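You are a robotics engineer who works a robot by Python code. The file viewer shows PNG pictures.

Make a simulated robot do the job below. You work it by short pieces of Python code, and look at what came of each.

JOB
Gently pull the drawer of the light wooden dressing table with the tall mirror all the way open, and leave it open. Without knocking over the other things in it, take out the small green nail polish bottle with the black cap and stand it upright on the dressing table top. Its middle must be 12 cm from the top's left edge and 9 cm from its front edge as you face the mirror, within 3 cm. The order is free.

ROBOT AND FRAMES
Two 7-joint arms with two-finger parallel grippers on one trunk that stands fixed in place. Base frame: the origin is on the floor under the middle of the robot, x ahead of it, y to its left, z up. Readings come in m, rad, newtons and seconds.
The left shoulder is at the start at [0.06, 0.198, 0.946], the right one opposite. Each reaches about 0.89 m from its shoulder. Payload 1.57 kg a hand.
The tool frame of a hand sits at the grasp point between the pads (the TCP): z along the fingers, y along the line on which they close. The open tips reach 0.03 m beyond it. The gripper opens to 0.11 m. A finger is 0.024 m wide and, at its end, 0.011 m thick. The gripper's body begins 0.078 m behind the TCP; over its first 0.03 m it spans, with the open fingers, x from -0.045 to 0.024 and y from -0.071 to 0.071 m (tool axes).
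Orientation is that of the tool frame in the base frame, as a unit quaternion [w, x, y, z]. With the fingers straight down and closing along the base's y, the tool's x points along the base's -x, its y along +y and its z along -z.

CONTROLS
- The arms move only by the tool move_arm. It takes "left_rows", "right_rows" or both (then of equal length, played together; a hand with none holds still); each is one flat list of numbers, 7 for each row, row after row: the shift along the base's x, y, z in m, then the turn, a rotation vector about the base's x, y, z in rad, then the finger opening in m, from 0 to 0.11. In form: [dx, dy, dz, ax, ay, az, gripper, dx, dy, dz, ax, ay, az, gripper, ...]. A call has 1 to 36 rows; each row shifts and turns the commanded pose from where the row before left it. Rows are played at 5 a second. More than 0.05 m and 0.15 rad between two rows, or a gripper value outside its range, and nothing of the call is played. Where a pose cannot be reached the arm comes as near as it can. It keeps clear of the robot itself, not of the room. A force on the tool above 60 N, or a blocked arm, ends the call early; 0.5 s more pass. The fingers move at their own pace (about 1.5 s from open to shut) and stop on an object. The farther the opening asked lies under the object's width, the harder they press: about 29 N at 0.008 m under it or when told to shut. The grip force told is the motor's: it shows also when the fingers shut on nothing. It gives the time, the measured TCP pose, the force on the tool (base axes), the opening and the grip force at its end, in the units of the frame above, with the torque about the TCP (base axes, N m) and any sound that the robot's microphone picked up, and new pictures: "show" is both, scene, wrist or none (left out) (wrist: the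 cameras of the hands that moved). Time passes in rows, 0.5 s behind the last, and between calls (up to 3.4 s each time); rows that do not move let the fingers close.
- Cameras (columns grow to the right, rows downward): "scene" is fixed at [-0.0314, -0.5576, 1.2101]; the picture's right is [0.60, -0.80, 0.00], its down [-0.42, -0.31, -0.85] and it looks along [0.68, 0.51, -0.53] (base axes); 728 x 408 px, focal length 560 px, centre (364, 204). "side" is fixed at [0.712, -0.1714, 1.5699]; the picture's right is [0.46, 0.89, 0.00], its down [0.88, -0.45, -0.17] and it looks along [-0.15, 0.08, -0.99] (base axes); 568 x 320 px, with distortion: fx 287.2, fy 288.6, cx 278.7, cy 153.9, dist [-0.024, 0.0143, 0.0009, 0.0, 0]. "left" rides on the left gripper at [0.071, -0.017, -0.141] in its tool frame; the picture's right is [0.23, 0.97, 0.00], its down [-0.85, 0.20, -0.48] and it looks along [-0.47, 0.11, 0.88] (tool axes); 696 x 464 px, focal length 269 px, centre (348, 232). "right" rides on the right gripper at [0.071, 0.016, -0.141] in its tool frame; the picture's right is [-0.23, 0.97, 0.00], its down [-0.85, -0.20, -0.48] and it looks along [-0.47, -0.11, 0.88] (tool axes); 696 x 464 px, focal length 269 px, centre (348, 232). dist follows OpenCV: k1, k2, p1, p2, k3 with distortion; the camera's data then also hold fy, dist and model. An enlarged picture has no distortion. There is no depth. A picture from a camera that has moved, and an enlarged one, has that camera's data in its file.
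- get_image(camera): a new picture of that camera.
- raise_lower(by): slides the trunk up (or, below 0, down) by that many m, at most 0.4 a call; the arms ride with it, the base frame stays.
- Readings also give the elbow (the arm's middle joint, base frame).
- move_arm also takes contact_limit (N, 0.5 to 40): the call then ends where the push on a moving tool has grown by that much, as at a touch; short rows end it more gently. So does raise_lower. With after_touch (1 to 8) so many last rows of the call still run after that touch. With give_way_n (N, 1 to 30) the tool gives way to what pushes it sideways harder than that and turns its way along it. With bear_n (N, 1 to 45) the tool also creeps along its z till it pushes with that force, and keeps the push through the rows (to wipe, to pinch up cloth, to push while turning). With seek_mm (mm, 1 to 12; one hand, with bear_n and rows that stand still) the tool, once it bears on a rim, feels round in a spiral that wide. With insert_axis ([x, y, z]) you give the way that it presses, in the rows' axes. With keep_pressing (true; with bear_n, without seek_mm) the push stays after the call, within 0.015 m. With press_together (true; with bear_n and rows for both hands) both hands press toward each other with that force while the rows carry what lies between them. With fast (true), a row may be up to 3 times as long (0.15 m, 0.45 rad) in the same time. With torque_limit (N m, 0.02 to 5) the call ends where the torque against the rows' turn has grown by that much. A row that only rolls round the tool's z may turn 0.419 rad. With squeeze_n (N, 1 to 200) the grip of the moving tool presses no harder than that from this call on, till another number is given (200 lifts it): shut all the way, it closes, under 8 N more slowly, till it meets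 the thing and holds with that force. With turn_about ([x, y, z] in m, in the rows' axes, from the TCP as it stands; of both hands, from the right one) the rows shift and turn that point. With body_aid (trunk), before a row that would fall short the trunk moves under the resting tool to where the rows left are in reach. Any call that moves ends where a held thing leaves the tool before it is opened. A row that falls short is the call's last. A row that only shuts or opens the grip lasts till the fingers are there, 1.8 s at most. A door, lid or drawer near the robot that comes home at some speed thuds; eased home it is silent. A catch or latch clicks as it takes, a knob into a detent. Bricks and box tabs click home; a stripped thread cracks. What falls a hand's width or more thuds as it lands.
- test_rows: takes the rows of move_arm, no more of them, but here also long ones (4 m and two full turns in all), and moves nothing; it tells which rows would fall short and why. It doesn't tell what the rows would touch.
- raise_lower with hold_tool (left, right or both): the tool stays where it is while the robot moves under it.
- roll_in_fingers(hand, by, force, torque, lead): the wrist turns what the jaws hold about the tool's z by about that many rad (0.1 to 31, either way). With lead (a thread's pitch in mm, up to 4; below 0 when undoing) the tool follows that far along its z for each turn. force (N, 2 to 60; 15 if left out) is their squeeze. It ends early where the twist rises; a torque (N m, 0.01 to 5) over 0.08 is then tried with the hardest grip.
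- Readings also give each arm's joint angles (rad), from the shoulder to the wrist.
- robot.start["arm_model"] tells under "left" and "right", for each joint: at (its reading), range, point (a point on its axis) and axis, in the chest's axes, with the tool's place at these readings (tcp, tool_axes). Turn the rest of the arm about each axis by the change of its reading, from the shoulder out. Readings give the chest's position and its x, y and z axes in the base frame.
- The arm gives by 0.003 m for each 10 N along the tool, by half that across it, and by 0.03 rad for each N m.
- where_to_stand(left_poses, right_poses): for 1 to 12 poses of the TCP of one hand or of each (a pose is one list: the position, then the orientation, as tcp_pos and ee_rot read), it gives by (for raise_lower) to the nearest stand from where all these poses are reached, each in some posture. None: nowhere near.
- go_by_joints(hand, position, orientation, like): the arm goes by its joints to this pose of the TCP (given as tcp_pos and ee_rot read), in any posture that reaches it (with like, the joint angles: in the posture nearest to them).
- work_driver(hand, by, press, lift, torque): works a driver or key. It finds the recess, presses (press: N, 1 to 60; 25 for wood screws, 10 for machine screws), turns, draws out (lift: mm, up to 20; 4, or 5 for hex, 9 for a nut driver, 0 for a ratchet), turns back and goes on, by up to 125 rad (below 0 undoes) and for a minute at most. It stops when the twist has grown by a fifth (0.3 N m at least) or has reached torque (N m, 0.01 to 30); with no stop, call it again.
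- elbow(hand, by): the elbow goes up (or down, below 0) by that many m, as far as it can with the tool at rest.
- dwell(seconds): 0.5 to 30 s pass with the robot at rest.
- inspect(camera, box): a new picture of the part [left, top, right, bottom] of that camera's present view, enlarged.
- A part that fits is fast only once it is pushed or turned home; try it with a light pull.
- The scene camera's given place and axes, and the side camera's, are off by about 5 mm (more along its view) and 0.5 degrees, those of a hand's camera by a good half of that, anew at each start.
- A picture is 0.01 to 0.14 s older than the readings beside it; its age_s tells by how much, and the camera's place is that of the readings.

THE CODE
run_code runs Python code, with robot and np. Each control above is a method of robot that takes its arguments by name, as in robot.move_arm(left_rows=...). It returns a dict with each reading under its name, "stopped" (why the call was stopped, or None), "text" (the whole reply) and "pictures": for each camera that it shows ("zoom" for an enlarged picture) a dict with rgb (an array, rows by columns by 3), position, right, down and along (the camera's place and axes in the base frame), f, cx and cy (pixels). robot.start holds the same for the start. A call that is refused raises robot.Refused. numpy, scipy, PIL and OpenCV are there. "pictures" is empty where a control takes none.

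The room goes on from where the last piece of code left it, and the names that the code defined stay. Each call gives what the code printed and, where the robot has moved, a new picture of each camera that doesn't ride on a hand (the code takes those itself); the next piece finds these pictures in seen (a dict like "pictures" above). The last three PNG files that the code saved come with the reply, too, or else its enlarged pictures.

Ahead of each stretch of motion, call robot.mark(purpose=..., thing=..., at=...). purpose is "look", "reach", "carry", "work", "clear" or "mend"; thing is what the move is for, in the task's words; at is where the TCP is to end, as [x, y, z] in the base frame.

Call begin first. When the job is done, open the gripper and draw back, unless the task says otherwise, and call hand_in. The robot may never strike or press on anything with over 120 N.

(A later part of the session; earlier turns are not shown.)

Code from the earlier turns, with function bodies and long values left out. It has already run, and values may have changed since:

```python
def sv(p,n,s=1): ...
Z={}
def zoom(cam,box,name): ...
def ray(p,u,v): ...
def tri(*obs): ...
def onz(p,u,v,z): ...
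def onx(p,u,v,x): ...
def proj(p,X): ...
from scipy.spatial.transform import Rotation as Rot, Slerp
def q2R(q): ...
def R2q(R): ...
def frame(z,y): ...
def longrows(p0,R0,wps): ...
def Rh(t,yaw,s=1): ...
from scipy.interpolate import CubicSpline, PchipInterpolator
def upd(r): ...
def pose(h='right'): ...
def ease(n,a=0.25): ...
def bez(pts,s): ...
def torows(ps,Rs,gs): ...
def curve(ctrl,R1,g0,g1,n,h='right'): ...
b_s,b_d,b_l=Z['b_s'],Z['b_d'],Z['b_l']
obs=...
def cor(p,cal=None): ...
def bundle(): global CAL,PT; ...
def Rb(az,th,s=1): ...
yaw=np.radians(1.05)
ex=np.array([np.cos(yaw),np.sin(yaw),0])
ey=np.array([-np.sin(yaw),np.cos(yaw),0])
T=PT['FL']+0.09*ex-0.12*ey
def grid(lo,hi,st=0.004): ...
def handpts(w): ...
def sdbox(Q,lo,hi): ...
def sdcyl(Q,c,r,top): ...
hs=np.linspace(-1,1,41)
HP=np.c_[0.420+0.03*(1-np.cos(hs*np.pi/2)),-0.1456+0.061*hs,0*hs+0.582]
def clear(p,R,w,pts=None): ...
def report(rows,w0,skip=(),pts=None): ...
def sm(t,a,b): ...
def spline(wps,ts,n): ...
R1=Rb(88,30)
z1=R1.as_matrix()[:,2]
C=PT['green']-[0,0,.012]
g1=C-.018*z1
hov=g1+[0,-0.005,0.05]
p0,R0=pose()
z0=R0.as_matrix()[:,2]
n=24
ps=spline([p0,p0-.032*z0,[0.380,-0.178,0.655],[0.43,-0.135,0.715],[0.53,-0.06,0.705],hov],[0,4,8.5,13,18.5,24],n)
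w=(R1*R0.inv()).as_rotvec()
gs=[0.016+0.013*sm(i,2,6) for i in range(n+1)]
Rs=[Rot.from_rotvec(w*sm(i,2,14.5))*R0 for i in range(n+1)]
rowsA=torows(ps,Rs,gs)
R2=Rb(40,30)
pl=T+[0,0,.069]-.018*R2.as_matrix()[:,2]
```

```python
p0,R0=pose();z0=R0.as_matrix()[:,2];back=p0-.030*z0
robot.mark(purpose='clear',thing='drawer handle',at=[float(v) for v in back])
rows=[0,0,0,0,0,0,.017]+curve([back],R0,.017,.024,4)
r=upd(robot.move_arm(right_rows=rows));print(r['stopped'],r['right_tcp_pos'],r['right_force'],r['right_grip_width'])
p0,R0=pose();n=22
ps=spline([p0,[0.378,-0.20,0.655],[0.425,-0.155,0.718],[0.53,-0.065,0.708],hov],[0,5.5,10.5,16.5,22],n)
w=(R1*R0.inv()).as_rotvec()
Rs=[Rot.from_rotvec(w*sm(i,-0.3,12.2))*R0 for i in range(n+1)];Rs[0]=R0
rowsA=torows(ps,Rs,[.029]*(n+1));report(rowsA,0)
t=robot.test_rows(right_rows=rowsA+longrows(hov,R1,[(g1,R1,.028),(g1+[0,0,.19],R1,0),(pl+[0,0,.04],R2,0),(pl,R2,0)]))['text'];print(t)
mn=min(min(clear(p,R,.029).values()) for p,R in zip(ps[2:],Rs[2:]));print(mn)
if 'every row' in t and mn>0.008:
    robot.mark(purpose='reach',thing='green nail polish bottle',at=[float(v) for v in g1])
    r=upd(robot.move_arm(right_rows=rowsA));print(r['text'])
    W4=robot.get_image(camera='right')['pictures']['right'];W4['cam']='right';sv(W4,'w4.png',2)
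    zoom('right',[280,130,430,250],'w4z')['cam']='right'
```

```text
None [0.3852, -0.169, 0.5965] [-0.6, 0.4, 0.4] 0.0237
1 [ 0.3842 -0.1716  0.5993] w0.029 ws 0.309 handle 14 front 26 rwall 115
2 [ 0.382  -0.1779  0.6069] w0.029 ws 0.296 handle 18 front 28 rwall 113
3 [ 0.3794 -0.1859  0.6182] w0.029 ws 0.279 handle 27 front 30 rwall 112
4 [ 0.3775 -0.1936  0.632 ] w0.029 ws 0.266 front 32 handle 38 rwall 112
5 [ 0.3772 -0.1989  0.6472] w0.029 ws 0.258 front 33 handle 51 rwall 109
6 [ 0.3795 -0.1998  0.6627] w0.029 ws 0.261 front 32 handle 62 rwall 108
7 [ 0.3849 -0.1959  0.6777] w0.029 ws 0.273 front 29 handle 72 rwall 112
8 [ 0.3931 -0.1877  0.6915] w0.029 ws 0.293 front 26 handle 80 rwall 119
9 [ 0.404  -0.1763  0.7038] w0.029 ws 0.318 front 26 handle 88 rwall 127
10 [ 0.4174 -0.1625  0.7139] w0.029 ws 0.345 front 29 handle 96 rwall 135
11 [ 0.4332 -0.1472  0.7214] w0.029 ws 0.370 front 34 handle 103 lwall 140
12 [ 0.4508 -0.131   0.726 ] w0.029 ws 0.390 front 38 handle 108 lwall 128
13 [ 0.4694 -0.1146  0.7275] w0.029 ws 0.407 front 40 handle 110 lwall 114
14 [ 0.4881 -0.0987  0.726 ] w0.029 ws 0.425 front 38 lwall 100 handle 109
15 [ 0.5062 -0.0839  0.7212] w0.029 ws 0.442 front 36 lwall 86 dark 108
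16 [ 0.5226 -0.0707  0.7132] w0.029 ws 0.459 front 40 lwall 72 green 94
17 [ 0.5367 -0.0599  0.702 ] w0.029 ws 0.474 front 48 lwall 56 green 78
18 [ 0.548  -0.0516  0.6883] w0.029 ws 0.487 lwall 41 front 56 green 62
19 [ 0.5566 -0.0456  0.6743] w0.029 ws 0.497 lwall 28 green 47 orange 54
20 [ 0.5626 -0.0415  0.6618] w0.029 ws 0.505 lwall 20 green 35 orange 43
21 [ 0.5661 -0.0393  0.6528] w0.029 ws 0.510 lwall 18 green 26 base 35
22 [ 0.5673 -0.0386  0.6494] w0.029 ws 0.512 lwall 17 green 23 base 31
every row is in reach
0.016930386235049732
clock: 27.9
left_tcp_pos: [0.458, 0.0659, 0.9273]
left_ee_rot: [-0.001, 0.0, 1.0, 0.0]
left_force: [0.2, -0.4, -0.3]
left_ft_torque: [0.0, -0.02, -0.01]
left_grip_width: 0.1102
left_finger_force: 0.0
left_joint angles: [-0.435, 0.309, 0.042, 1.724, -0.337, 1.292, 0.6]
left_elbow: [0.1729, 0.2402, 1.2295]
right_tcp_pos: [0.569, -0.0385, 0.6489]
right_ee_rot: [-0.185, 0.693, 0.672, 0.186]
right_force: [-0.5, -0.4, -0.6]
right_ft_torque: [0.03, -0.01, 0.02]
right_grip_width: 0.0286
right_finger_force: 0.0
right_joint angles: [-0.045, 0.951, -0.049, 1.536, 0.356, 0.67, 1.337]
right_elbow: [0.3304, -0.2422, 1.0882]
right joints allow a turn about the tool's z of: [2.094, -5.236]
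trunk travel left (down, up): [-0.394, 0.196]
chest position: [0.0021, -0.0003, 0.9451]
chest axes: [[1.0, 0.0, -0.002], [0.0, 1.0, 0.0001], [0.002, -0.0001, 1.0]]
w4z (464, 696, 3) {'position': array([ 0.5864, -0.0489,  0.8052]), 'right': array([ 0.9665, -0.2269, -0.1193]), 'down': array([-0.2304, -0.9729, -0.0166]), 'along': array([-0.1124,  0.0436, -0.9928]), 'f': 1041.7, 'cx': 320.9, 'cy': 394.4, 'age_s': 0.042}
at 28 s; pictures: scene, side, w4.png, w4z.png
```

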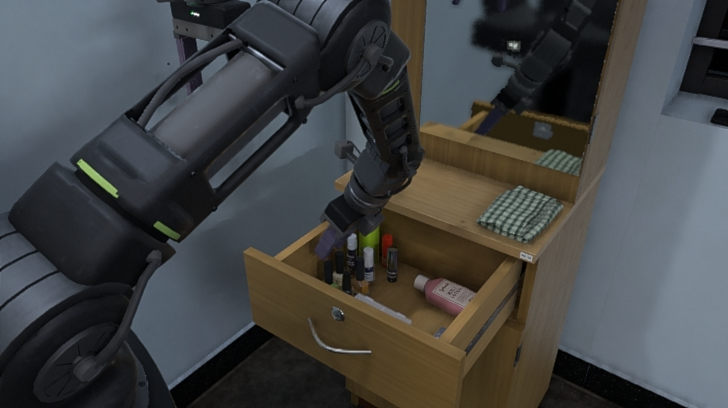

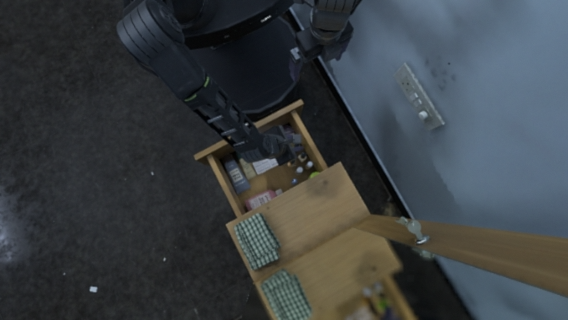

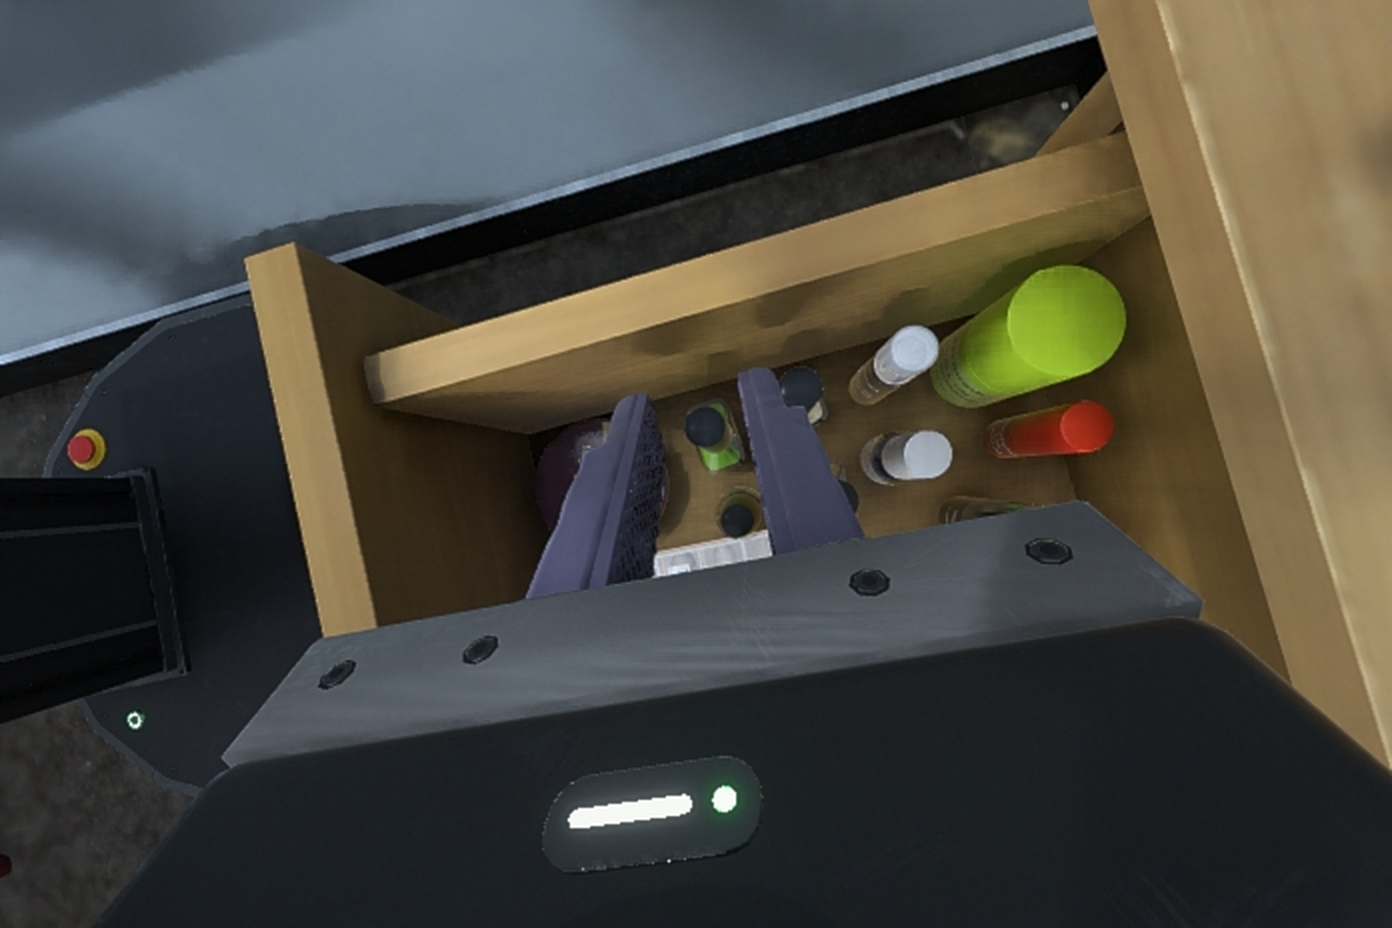

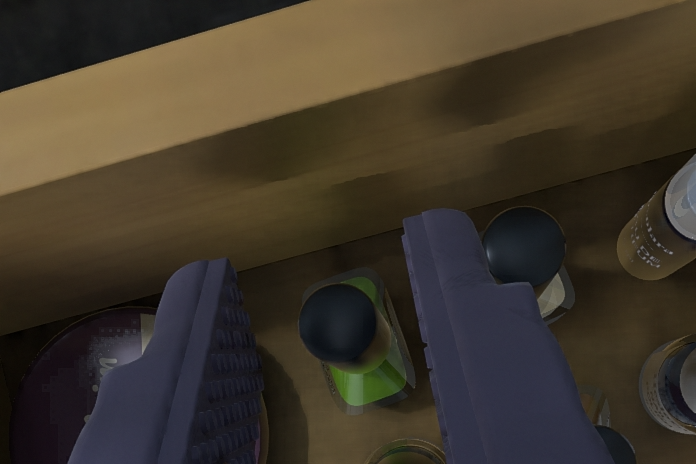

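```python
w4z=Z['w4z']
print('raw',onz(w4z,338,323,.596),'cor',onz(cor(w4z),338,323,.596),'base',onz(cor(w4z),526,245,.5895))
obs['green'].append((w4z,338,323));obs['base'].append((w4z,527,245))
obs['dark'].append((W4,736/2,521/2));obs['white'].append((W4,929/2,454/2));obs['parf'].append((W4,915/2,348/2));obs['red'].append((W4,1087/2,427/2))
obs['dFo'].append((W4,245/2,259/2));obs['dFi'].append((W4,294/2,241/2))
bundle()
p,R=pose()
for sy in(-1,1):
    for sx in(1,-1):
        X=p+R.apply([sx*.012,sy*.0143,.03]);print(sy,sx,proj(w4z,X),proj(cor(w4z),X))
print('cor',onz(cor(w4z),338,323,PT['green'][2]), 'cam in tool',R.inv().apply(w4z['position']-p))
zoom('scene',[295,215,395,300],'d_s')['cam']='scene'
print([proj(cor(Z['d_s']),p+R.apply([sx*.012,-.0253,.03])) for sx in(1,-1)])
```

```text
raw [ 0.5694 -0.0265  0.596 ] cor [ 0.5688 -0.0248  0.596 ] base [ 0.6089 -0.0179  0.5895]
rms 0.4725045390528912
scene [-0.     -0.0014  0.0026 -0.0021 -0.0039 -0.0031]
side [ 0.      0.0018 -0.0027 -0.0019  0.002   0.0059]
left [ 0.0016 -0.0024  0.0095  0.0046  0.0009  0.002 ]
right [-0.0012 -0.0013  0.0039  0.0005 -0.0006 -0.0013]
green [ 0.568  -0.0249  0.5953]
base [ 0.6078 -0.0178  0.5889]
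dark [ 0.5718 -0.0634  0.587 ]
orange [ 0.6104 -0.0637  0.5949]
white [ 0.6486 -0.0543  0.5877]
parf [ 0.648  -0.0162  0.6034]
lip [ 0.6765 -0.0909  0.5911]
red [ 0.7055 -0.0574  0.5873]
dFo [0.4464 0.0526 0.6544]
dFi [0.4633 0.0536 0.6539]
FL [0.6909 0.0589 0.6767]
FR [ 0.6979 -0.3442  0.6763]
BL [0.8744 0.0615 0.6772]
knot [ 0.7128 -0.2077  0.6771]
hL [ 0.7102 -0.0804  0.5818]
hR [ 0.7132 -0.2017  0.5817]
lock [ 0.709  -0.1409  0.6239]
gapL [0.7102 0.058  0.4936]
-1 1 [220.7575 247.9891] [226.3411 252.6186]
-1 -1 [256.565  368.2936] [262.4378 375.2158]
1 1 [383.0963 211.4067] [392.47   215.4944]
1 -1 [409.7872 335.8601] [419.045  342.4058]
cor [ 0.5682 -0.025   0.5953] cam in tool [ 0.0706  0.0167 -0.1399]
d_s (408, 728, 3) {'position': array([-0.0314, -0.5576,  1.2101]), 'right': array([ 0.5991, -0.8007,  0.    ]), 'down': array([-0.4204, -0.3146, -0.8511]), 'along': array([ 0.6814,  0.5099, -0.525 ]), 'f': 2690.3, 'cx': 455.2, 'cy': -52.8, 'age_s': 0.042}
[array([211.4802, 167.8113]), array([254.9863, 216.623 ])]
at 28 s; pictures: d_s.png
```

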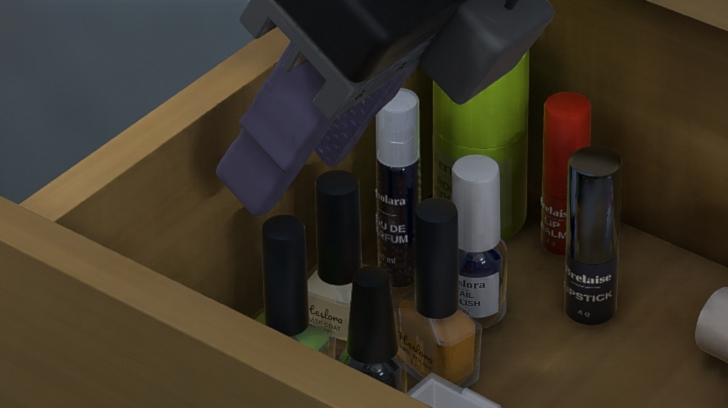

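```python
C=np.array([0.5668,-0.0248,0.5835]);g1=C-.017*z1
rows=curve([g1+[0,0,.025],g1],R1,.029,.029,8)
r=upd(robot.move_arm(right_rows=rows,contact_limit=4));print(g1,r['stopped'],r['right_tcp_pos'],r['right_force'],r['right_grip_width'])
zoom('right',[280,130,430,250],'w5z')['cam']='right'
zoom('scene',[295,215,395,300],'d_s')['cam']='scene'
```

```text
[ 0.5665 -0.0333  0.5982] None [0.5671, -0.0323, 0.5967] [0.6, 0.0, 0.0] 0.0286
w5z (464, 696, 3) {'position': array([ 0.5823, -0.0423,  0.7557]), 'right': array([ 0.9666, -0.2334, -0.1065]), 'down': array([-0.236 , -0.9717, -0.0122]), 'along': array([-0.1006,  0.037 , -0.9942]), 'f': 1041.7, 'cx': 320.9, 'cy': 394.4, 'age_s': 0.021}
d_s (408, 728, 3) {'position': array([-0.0314, -0.5576,  1.2101]), 'right': array([ 0.5991, -0.8007,  0.    ]), 'down': array([-0.4204, -0.3146, -0.8511]), 'along': array([ 0.6814,  0.5099, -0.525 ]), 'f': 2690.3, 'cx': 455.2, 'cy': -52.8, 'age_s': 0.021}
at 31 s; pictures: scene, side, w5z.png, d_s.png
```

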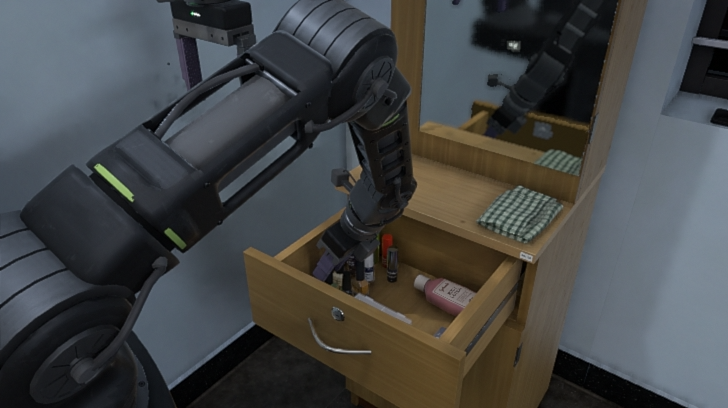

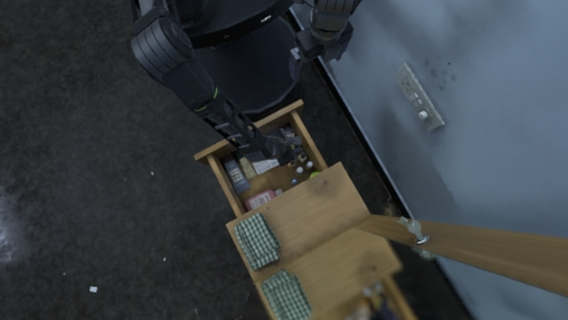

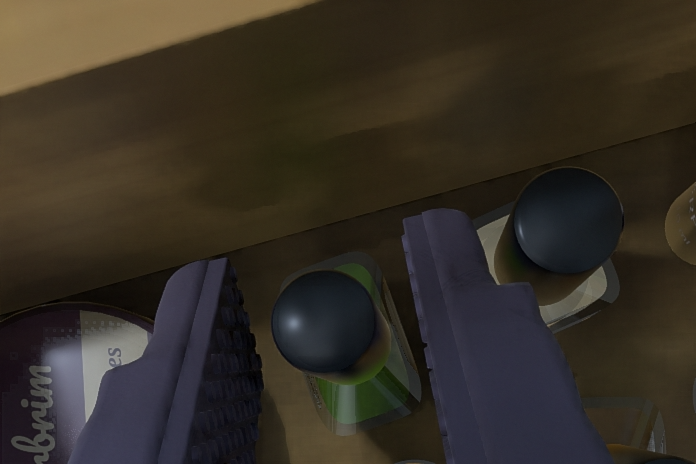

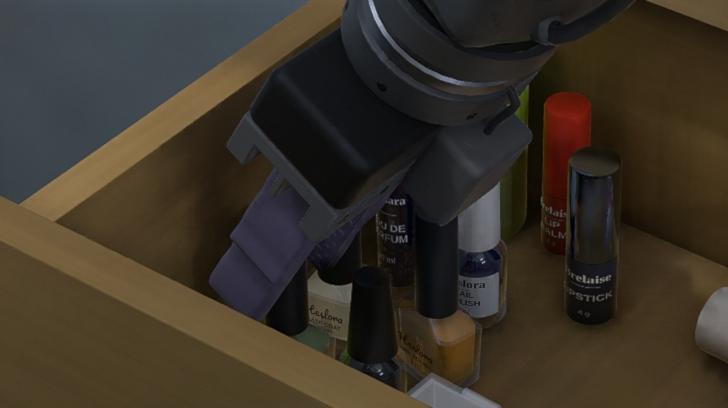

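```python
p,R=pose();X=onz(cor(Z['w5z']),324,321,.5953);off=R.inv().apply(X-p);print(X,off)
if abs(off[1]-0.001)<0.0025:
    r=upd(robot.move_arm(right_rows=[0,0,0,0,0,0,0],squeeze_n=16));print(r['text'])
    zoom('right',[280,130,430,250],'w6z')['cam']='right'
    zoom('scene',[295,215,395,300],'d_s')['cam']='scene'
```

```text
[ 0.5682 -0.024   0.5953] [0.0065 0.0008 0.0054]
clock: 32.0
left_tcp_pos: [0.4581, 0.0659, 0.9272]
left_ee_rot: [-0.001, 0.0, 1.0, 0.0]
left_force: [-0.6, 0.2, 0.5]
left_mean force: [0.05, -0.05, 0.09]
left_ft_torque: [-0.04, 0.02, 0.01]
left_grip_width: 0.1102
left_finger_force: 0.0
left_joint angles: [-0.435, 0.309, 0.044, 1.724, -0.337, 1.292, 0.6]
left_elbow: [0.1729, 0.2402, 1.2295]
right_tcp_pos: [0.5667, -0.0338, 0.597]
right_ee_rot: [-0.177, 0.696, 0.671, 0.185]
right_force: [-0.8, -0.6, 1.0]
right_mean force: [-0.05, -0.04, 0.25]
right_ft_torque: [-0.01, 0.0, 0.0]
right_grip_width: 0.0156
right_finger_force: 14.2
right_joint angles: [-0.021, 1.066, -0.038, 1.496, 0.367, 0.588, 1.297]
right_elbow: [0.3482, -0.2372, 1.056]
right joints allow a turn about the tool's z of: [2.094, -5.236]
trunk travel left (down, up): [-0.394, 0.196]
chest position: [0.0022, -0.0003, 0.9451]
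chest axes: [[1.0, 0.0, -0.0021], [0.0, 1.0, 0.0001], [0.0021, -0.0001, 1.0]]
w6z (464, 696, 3) {'position': array([ 0.5828, -0.0424,  0.7547]), 'right': array([ 0.9663, -0.2331, -0.1093]), 'down': array([-0.2352, -0.9719, -0.0075]), 'along': array([-0.1045,  0.0329, -0.9939]), 'f': 1041.7, 'cx': 320.9, 'cy': 394.4, 'age_s': 0.019}
d_s (408, 728, 3) {'position': array([-0.0314, -0.5576,  1.2101]), 'right': array([ 0.5991, -0.8007,  0.    ]), 'down': array([-0.4204, -0.3146, -0.8511]), 'along': array([ 0.6814,  0.5099, -0.525 ]), 'f': 2690.3, 'cx': 455.2, 'cy': -52.8, 'age_s': 0.019}
at 32 s; pictures: scene, side, w6z.png, d_s.png
```

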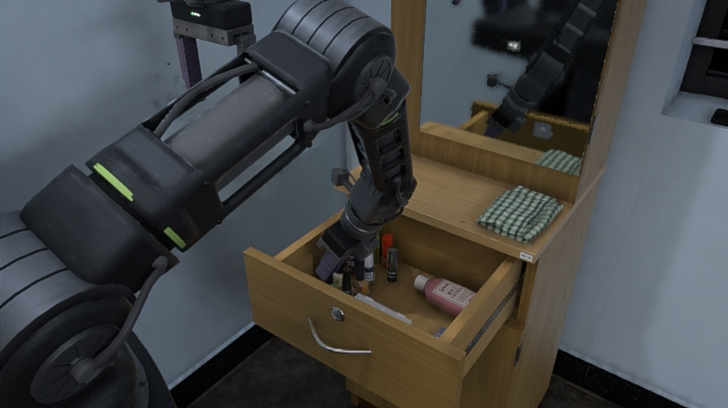

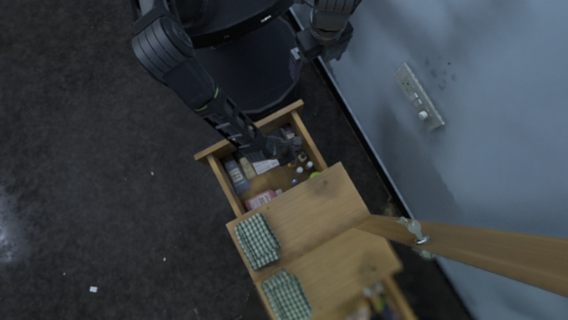

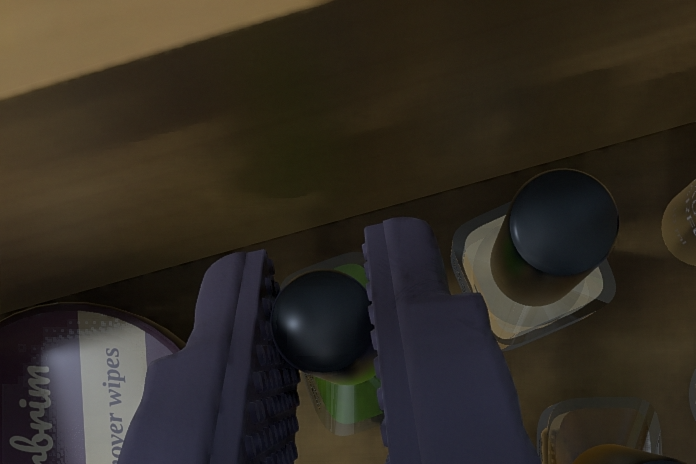

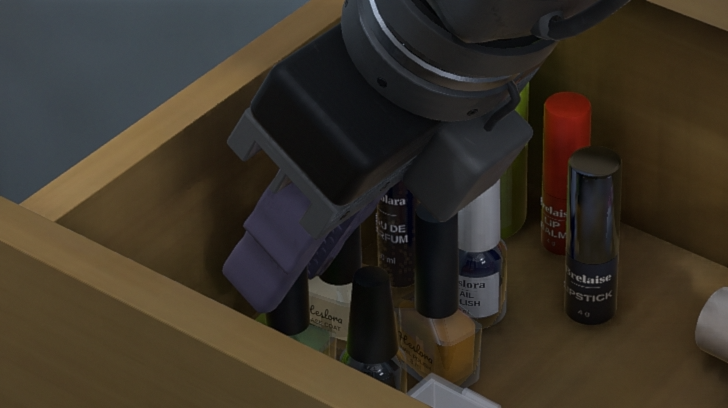

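```python
p0,R0=pose();PGR,RGR=p0.copy(),R0
bot=np.array([0.5675,-0.0245,0.515]);botT=R0.inv().apply(bot-p0);upT=R0.inv().apply([0,0,1])
T=PT['FL']+0.09*ex-0.12*ey
dyaw=np.radians(-48);R2=Rot.from_rotvec([0,0,dyaw])*R0
pl=T-R2.apply(botT);print(T,pl)
n=30
ts=np.arange(n+1)
zz=PchipInterpolator([-1,0,4,11,17,21,n,n+1],[p0[2],p0[2],p0[2]+.03,p0[2]+.135,pl[2]+.04,pl[2]+.044,pl[2]+.012,pl[2]+.012])(ts)
u=sm(ts,10.5,28.5)
ps=[np.r_[p0[:2]+(pl[:2]-p0[:2])*u[i],zz[i]] for i in ts]
Rs=[Rot.from_rotvec([0,0,dyaw*sm(i,10,26)])*R0 for i in ts]
rowsB=torows(ps,Rs,[0]*(n+1))
bp=R0.inv().apply(grid(bot-[.012,.016,0],bot+[.012,.016,.035])-p0)
report(rowsB,0,skip=('green',),pts=np.r_[handpts(.016),bp])
t=robot.test_rows(right_rows=rowsB+[0,0,-.02,0,0,0,0])['text'];print(t)
mn=min(min(v for k,v in clear(p,R,0,np.r_[handpts(.016),bp]).items() if k!='green') for p,R in zip(ps[6:],Rs[6:]));print(mn)
if 'every row' in t and mn>0.008:
    robot.mark(purpose='carry',thing='green nail polish bottle',at=[float(v) for v in pl])
    r=upd(robot.move_arm(right_rows=rowsB));print(r['text'])
    W7=robot.get_image(camera='right')['pictures']['right'];W7['cam']='right';sv(W7,'w7.png',2)
    zoom('right',[280,130,430,250],'w7z')['cam']='right'
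    zoom('scene',[320,100,500,230],'e_s')['cam']='scene'
```

```text
[ 0.7831 -0.0594  0.6767] [ 0.7757 -0.0651  0.7587]
1 [ 0.5667 -0.0338  0.5999] w0.000 ws 0.522 dark 5 base 10 lwall 12
2 [ 0.5667 -0.0338  0.6071] w0.000 ws 0.520 dark 5 base 10 lwall 12
3 [ 0.5667 -0.0338  0.6169] w0.000 ws 0.517 dark 5 base 10 lwall 12
4 [ 0.5667 -0.0338  0.627 ] w0.000 ws 0.515 dark 5 base 10 lwall 12
5 [ 0.5667 -0.0338  0.6384] w0.000 ws 0.513 dark 8 lwall 12 base 12
6 [ 0.5667 -0.0338  0.6525] w0.000 ws 0.510 lwall 12 dark 15 base 20
7 [ 0.5667 -0.0338  0.6685] w0.000 ws 0.508 lwall 13 dark 15 base 20
8 [ 0.5667 -0.0338  0.6853] w0.000 ws 0.506 lwall 13 dark 22 base 25
9 [ 0.5667 -0.0338  0.7022] w0.000 ws 0.505 lwall 13 dark 36 base 37
10 [ 0.5667 -0.0338  0.718 ] w0.000 ws 0.504 lwall 13 dark 51 orange 51
11 [ 0.5672 -0.0339  0.732 ] w0.000 ws 0.503 lwall 16 orange 63 base 64
12 [ 0.5708 -0.0344  0.7455] w0.000 ws 0.504 lwall 27 orange 74 base 76
13 [ 0.5777 -0.0354  0.7598] w0.000 ws 0.506 lwall 40 orange 86 parf 88
14 [ 0.5873 -0.0369  0.7736] w0.000 ws 0.510 lwall 54 top 90 parf 95
15 [ 0.5994 -0.0387  0.7855] w0.000 ws 0.516 lwall 66 top 80 parf 103
16 [ 0.6133 -0.0408  0.7943] w0.000 ws 0.522 top 69 lwall 75 parf 109
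17 [ 0.6288 -0.0431  0.7987] w0.000 ws 0.530 top 58 lwall 80 parf 113
18 [ 0.6453 -0.0456  0.8003] w0.000 ws 0.538 top 48 lwall 82 parf 115
19 [ 0.6625 -0.0481  0.8016] w0.000 ws 0.547 top 42 lwall 84 parf 116
20 [ 0.6799 -0.0507  0.8024] w0.000 ws 0.557 top 42 lwall 86 parf 120
21 [ 0.6971 -0.0533  0.8027] w0.000 ws 0.568 top 43 lwall 87 mirror 119
22 [ 0.7136 -0.0558  0.8016] w0.000 ws 0.578 top 42 lwall 88 mirror 103
23 [ 0.7291 -0.0581  0.7987] w0.000 ws 0.589 top 39 lwall 86 mirror 88
24 [ 0.743  -0.0602  0.7944] w0.000 ws 0.599 top 34 mirror 75 lwall 85
25 [ 0.755  -0.062   0.7894] w0.000 ws 0.608 top 29 mirror 64 lwall 84
26 [ 0.7647 -0.0634  0.7841] w0.000 ws 0.617 top 24 mirror 54 lwall 84
27 [ 0.7716 -0.0645  0.779 ] w0.000 ws 0.623 top 19 mirror 47 lwall 85
28 [ 0.7752 -0.065   0.7748] w0.000 ws 0.626 top 15 mirror 44 lwall 84
29 [ 0.7757 -0.0651  0.7718] w0.000 ws 0.627 top 12 mirror 43 lwall 82
30 [ 0.7757 -0.0651  0.7707] w0.000 ws 0.627 top 11 mirror 43 lwall 82
every row is in reach
0.01072448313623775
clock: 39.1
left_tcp_pos: [0.458, 0.066, 0.9272]
left_ee_rot: [-0.001, 0.0, 1.0, 0.0]
left_force: [0.4, 1.0, -0.9]
left_ft_torque: [-0.04, 0.01, 0.01]
left_grip_width: 0.1102
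left_finger_force: 0.0
left_joint angles: [-0.435, 0.307, 0.044, 1.724, -0.337, 1.292, 0.6]
left_elbow: [0.1729, 0.2402, 1.2295]
right_tcp_pos: [0.7764, -0.0637, 0.7717]
right_ee_rot: [-0.082, 0.909, 0.33, 0.242]
right_force: [-1.0, -0.3, 0.0]
right_ft_torque: [-0.01, -0.01, -0.01]
right_grip_width: 0.0156
right_finger_force: 14.1
right_joint angles: [-0.253, 1.173, -0.379, 0.759, 0.368, 0.859, 2.354]
right_elbow: [0.3537, -0.17, 1.0501]
right joints allow a turn about the tool's z of: [0.698, -5.76]
trunk travel left (down, up): [-0.394, 0.196]
chest position: [0.0024, -0.0001, 0.9449]
chest axes: [[1.0, 0.0, -0.0023], [0.0, 1.0, -0.0001], [0.0023, 0.0001, 1.0]]
w7z (464, 696, 3) {'position': array([ 0.7792, -0.081 ,  0.9293]), 'right': array([ 0.4727, -0.8752, -0.103 ]), 'down': array([-0.8804, -0.4742, -0.0107]), 'along': array([-0.0395,  0.0957, -0.9947]), 'f': 1041.7, 'cx': 320.9, 'cy': 394.4, 'age_s': 0.017}
e_s (408, 728, 3) {'position': array([-0.0314, -0.5576,  1.2101]), 'right': array([ 0.5991, -0.8007,  0.    ]), 'down': array([-0.4204, -0.3146, -0.8511]), 'along': array([ 0.6814,  0.5099, -0.525 ]), 'f': 1759.1, 'cx': 219.6, 'cy': 326.4, 'age_s': 0.017}
at 39 s; pictures: scene, side, w7.png, w7z.png, e_s.png
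```

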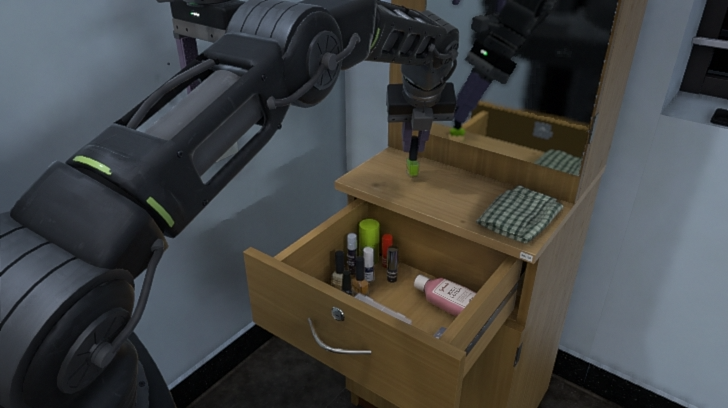

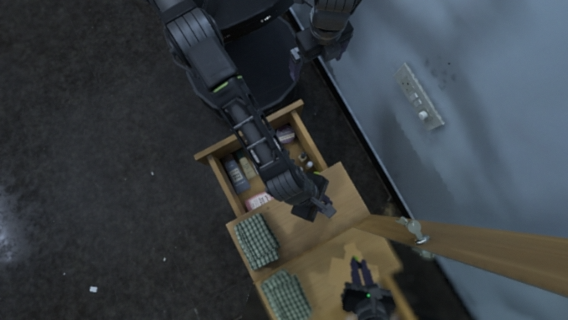

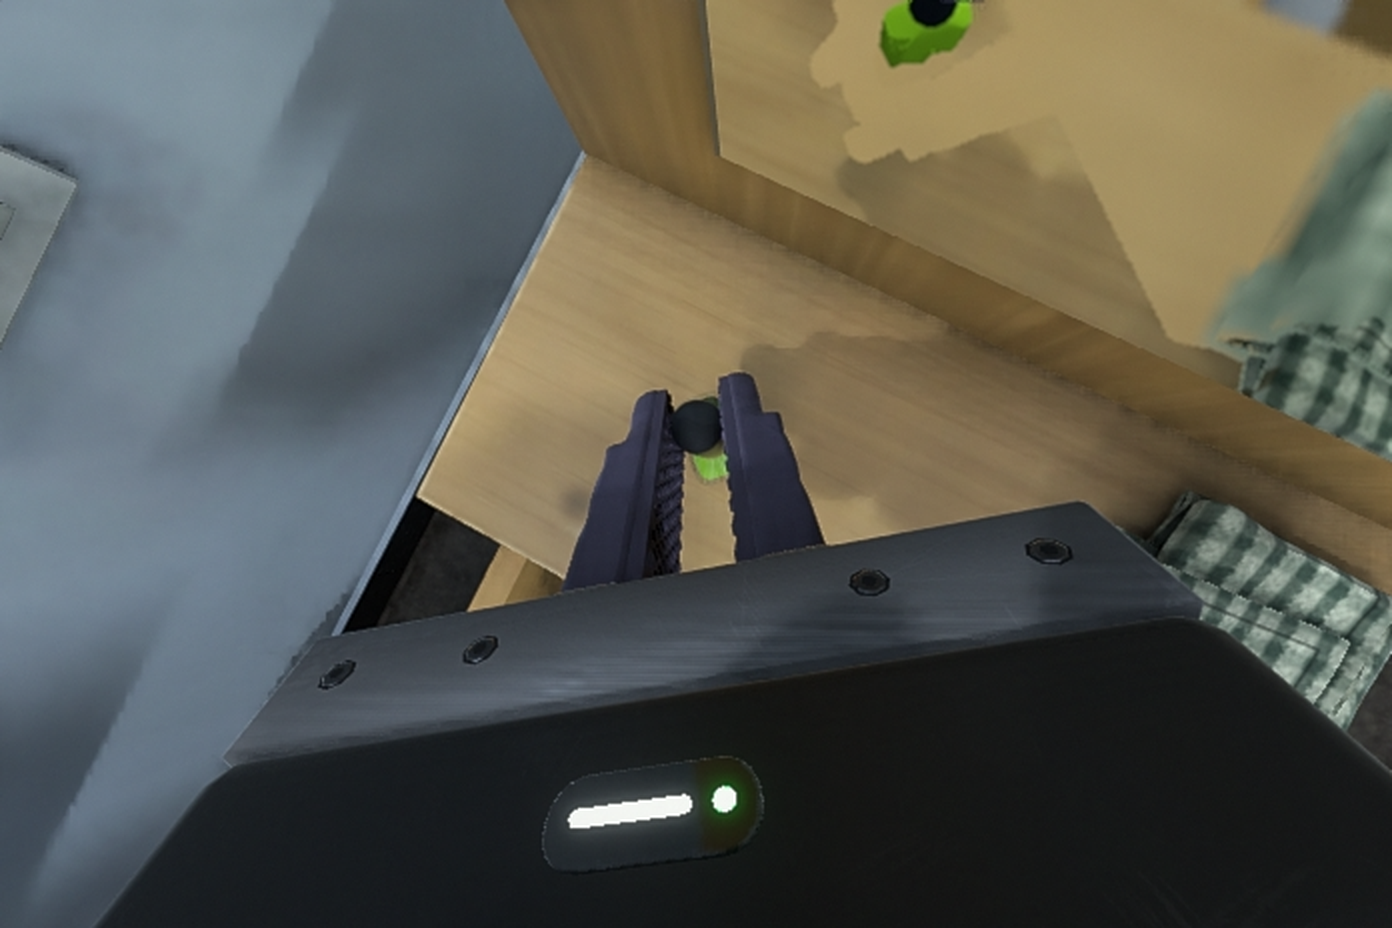

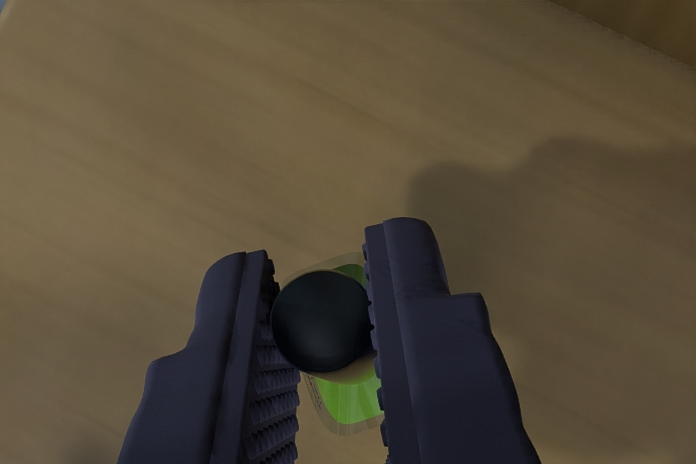

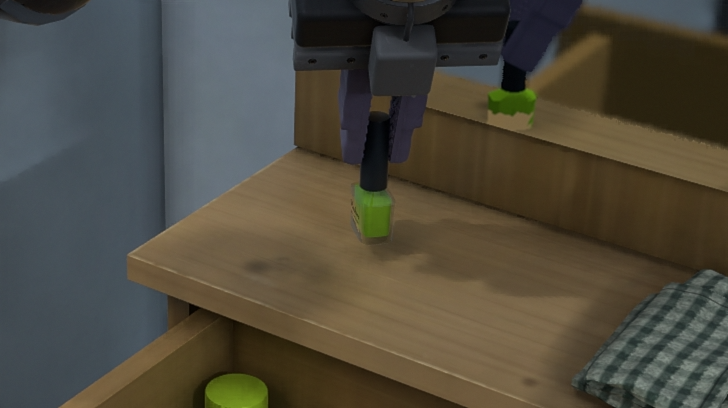

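```python
p,R=pose();b=p+R.apply(botT)
fl=onz(cor(W7),417/2,496/2,.6767);bl=onz(cor(W7),585/2,153/2,.6767)
print(fl,bl,'from front/left',(b-fl)@ex,-(b-fl)@ey,'up',R.apply(upT),b)
rows=sum([[0,0,-s,0,0,0,0] for s in [.003,.003,.002]+[.0015]*9],[])
r=upd(robot.move_arm(right_rows=rows,contact_limit=2.5));print(r['stopped'],r['right_tcp_pos'],r['right_ee_rot'],r['right_force'],r['right_grip_width'])
p,R=pose();print(p+R.apply(botT),R.apply(upT))
zoom('right',[280,130,430,250],'w8z')['cam']='right'
zoom('scene',[370,125,460,195],'e_s')['cam']='scene'
```

```text
[0.6906 0.0587 0.6767] [0.8751 0.0628 0.6767] from front/left 0.09147306163329405 0.11910196593106841 up [-0.0046  0.0075  1.    ] [ 0.7842 -0.0587  0.6897]
stopped in row 9 (right hand): the force on the tool changed by as much as was asked; the commanded pose now lies on the row's line, as far along as the tool got [0.776, -0.0653, 0.7591] [-0.082, 0.909, 0.329, 0.242] [-0.3, 0.1, 0.8] 0.0156
[ 0.7838 -0.0603  0.6771] [-0.0045  0.007   1.    ]
w8z (464, 696, 3) {'position': array([ 0.7789, -0.081 ,  0.9165]), 'right': array([ 0.471 , -0.8761, -0.1034]), 'down': array([-0.8813, -0.4725, -0.0105]), 'along': array([-0.0396,  0.096 , -0.9946]), 'f': 1041.7, 'cx': 320.9, 'cy': 394.4, 'age_s': 0.04}
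e_s (408, 728, 3) {'position': array([-0.0314, -0.5576,  1.2101]), 'right': array([ 0.5991, -0.8007,  0.    ]), 'down': array([-0.4204, -0.3146, -0.8511]), 'along': array([ 0.6814,  0.5099, -0.525 ]), 'f': 3266.8, 'cx': 66.7, 'cy': 460.5, 'age_s': 0.04}
at 41 s; pictures: scene, side, w8z.png, e_s.png
```

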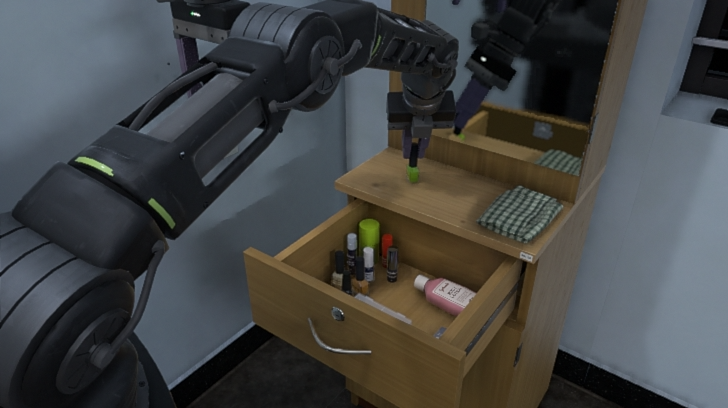

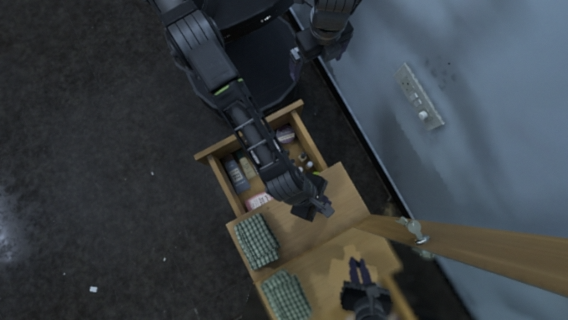

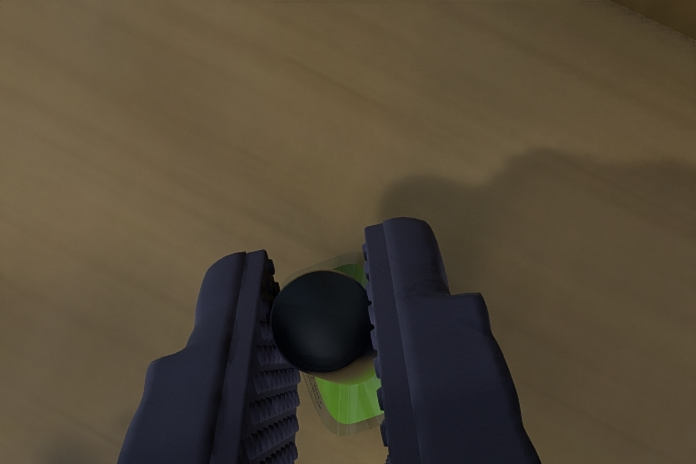

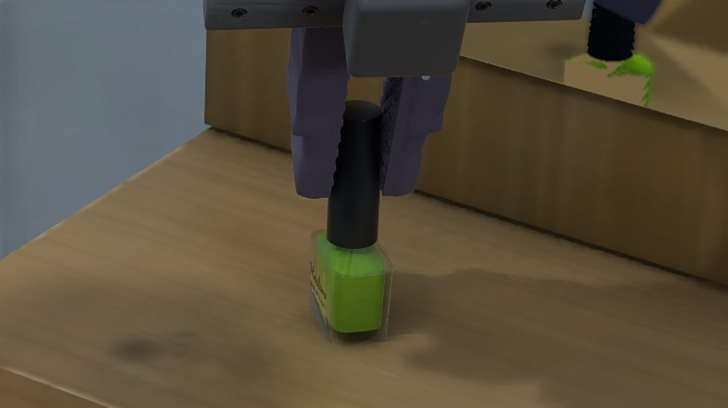

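```python
p0,R0=pose();z0=R0.as_matrix()[:,2];end=np.array([0.60,-0.22,0.88])
rows=[0,0,0,0,0,0,.034]+curve([p0-.11*z0,end],None,.034,.08,12)
t=robot.test_rows(right_rows=rows)['text'];print(t)
if 'every row' in t:
    robot.mark(purpose='clear',thing='green nail polish bottle',at=[float(v) for v in end])
    r=upd(robot.move_arm(right_rows=rows));print(r['text'])
    zoom('scene',[320,120,480,220],'f_s')['cam']='scene'
    zoom('scene',[290,200,450,310],'g_s')['cam']='scene'
    zoom('side',[215,90,395,250],'f_d')['cam']='side'
```

```text
every row is in reach
clock: 45.2
left_tcp_pos: [0.4581, 0.0656, 0.9272]
left_ee_rot: [-0.001, 0.0, 1.0, 0.0]
left_force: [1.1, 0.5, 0.1]
left_ft_torque: [-0.01, 0.0, 0.02]
left_grip_width: 0.1102
left_finger_force: 0.1
left_joint angles: [-0.435, 0.311, 0.042, 1.723, -0.337, 1.292, 0.599]
left_elbow: [0.1767, 0.2419, 1.2291]
right_tcp_pos: [0.5987, -0.2212, 0.8782]
right_ee_rot: [-0.084, 0.909, 0.327, 0.243]
right_force: [0.3, 0.1, 0.6]
right_ft_torque: [-0.01, 0.03, -0.03]
right_grip_width: 0.0788
right_finger_force: 0.0
right_joint angles: [-0.288, 0.337, -0.461, 1.712, 0.283, 0.745, 2.086]
right_elbow: [0.1895, -0.2742, 1.2153]
right joints allow a turn about the tool's z of: [1.396, -5.934]
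trunk travel left (down, up): [-0.394, 0.196]
chest position: [0.0018, -0.0006, 0.9449]
chest axes: [[1.0, 0.0, -0.0017], [0.0, 1.0, 0.0004], [0.0017, -0.0004, 1.0]]
f_s (408, 728, 3) {'position': array([-0.0314, -0.5576,  1.2101]), 'right': array([ 0.5991, -0.8007,  0.    ]), 'down': array([-0.4204, -0.3146, -0.8511]), 'along': array([ 0.6814,  0.5099, -0.525 ]), 'f': 2286.8, 'cx': 217.1, 'cy': 342.7, 'age_s': 0.018}
g_s (408, 728, 3) {'position': array([-0.0314, -0.5576,  1.2101]), 'right': array([ 0.5991, -0.8007,  0.    ]), 'down': array([-0.4204, -0.3146, -0.8511]), 'along': array([ 0.6814,  0.5099, -0.525 ]), 'f': 2078.9, 'cx': 341.7, 'cy': 14.8, 'age_s': 0.018}
f_d (319, 568, 3) {'position': array([ 0.712 , -0.1714,  1.5699]), 'right': array([0.4567, 0.8896, 0.    ]), 'down': array([ 0.8768, -0.4501, -0.1693]), 'along': array([-0.1506,  0.0773, -0.9856]), 'f': 572.5, 'cx': 231.1, 'cy': 127.5, 'age_s': 0.025}
at 45 s; pictures: scene, side, f_s.png, g_s.png, f_d.png
```

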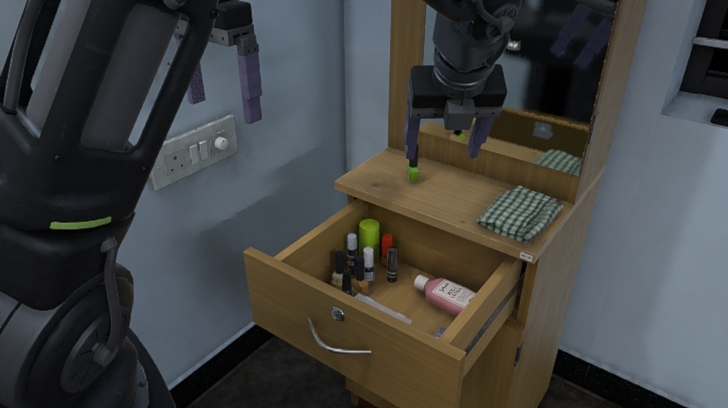

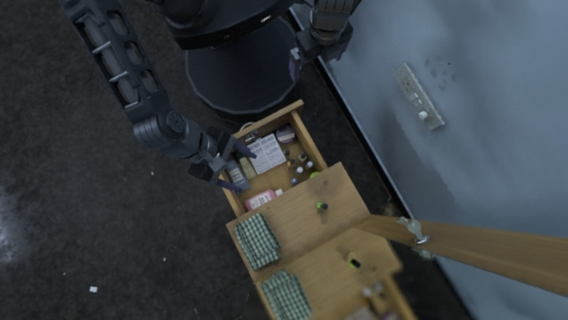

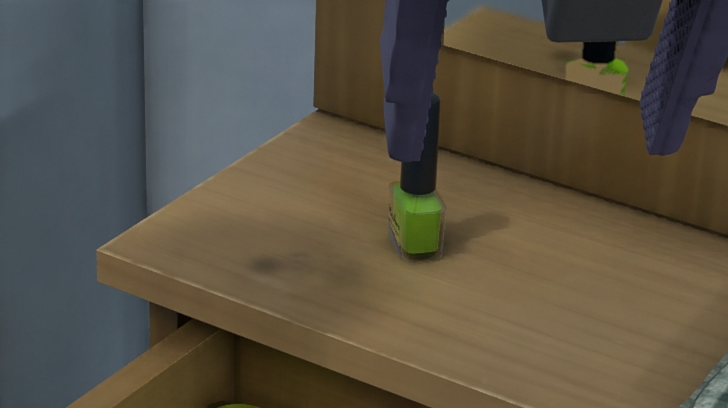

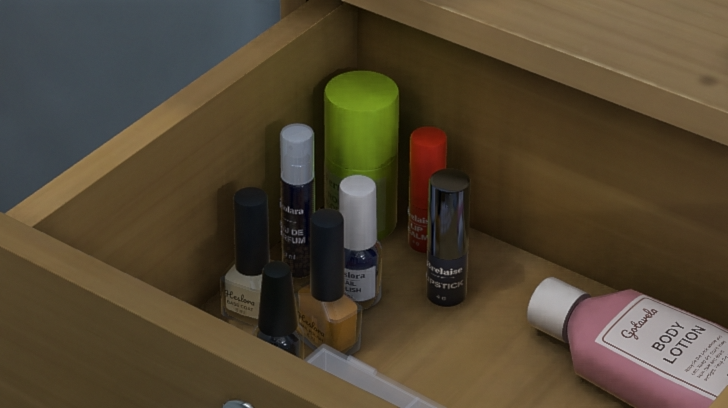

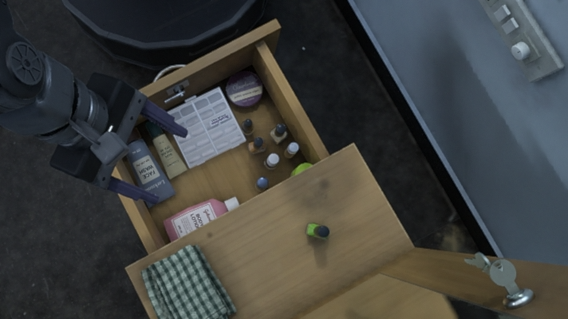

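```python
fd=cor(Z['f_d']);b=onz(fd,323,231.5,.757);fl=onz(fd,354,143,.6767)
print('side: front',(b-fl)@ex,'left',-(b-fl)@ey)
fs=cor(Z['f_s']);b=onz(fs,416,246,.6767);fl=onz(fs,97,250,.6767)
print('scene: front',(b-fl)@ex,'left',-(b-fl)@ey)
print('drawer corner',onz(fd,276,19,.6544),PT['dFo'])
```

```text
side: front 0.08866558727505885 left 0.12274540167830696
scene: front 0.09231629258661658 left 0.1200118415951618
drawer corner [0.447  0.0528 0.6544] [0.4464 0.0526 0.6544]
at 45 s; pictures: none, as the robot has not moved
```

Request:
hand_in()

```text
Handed in.
```

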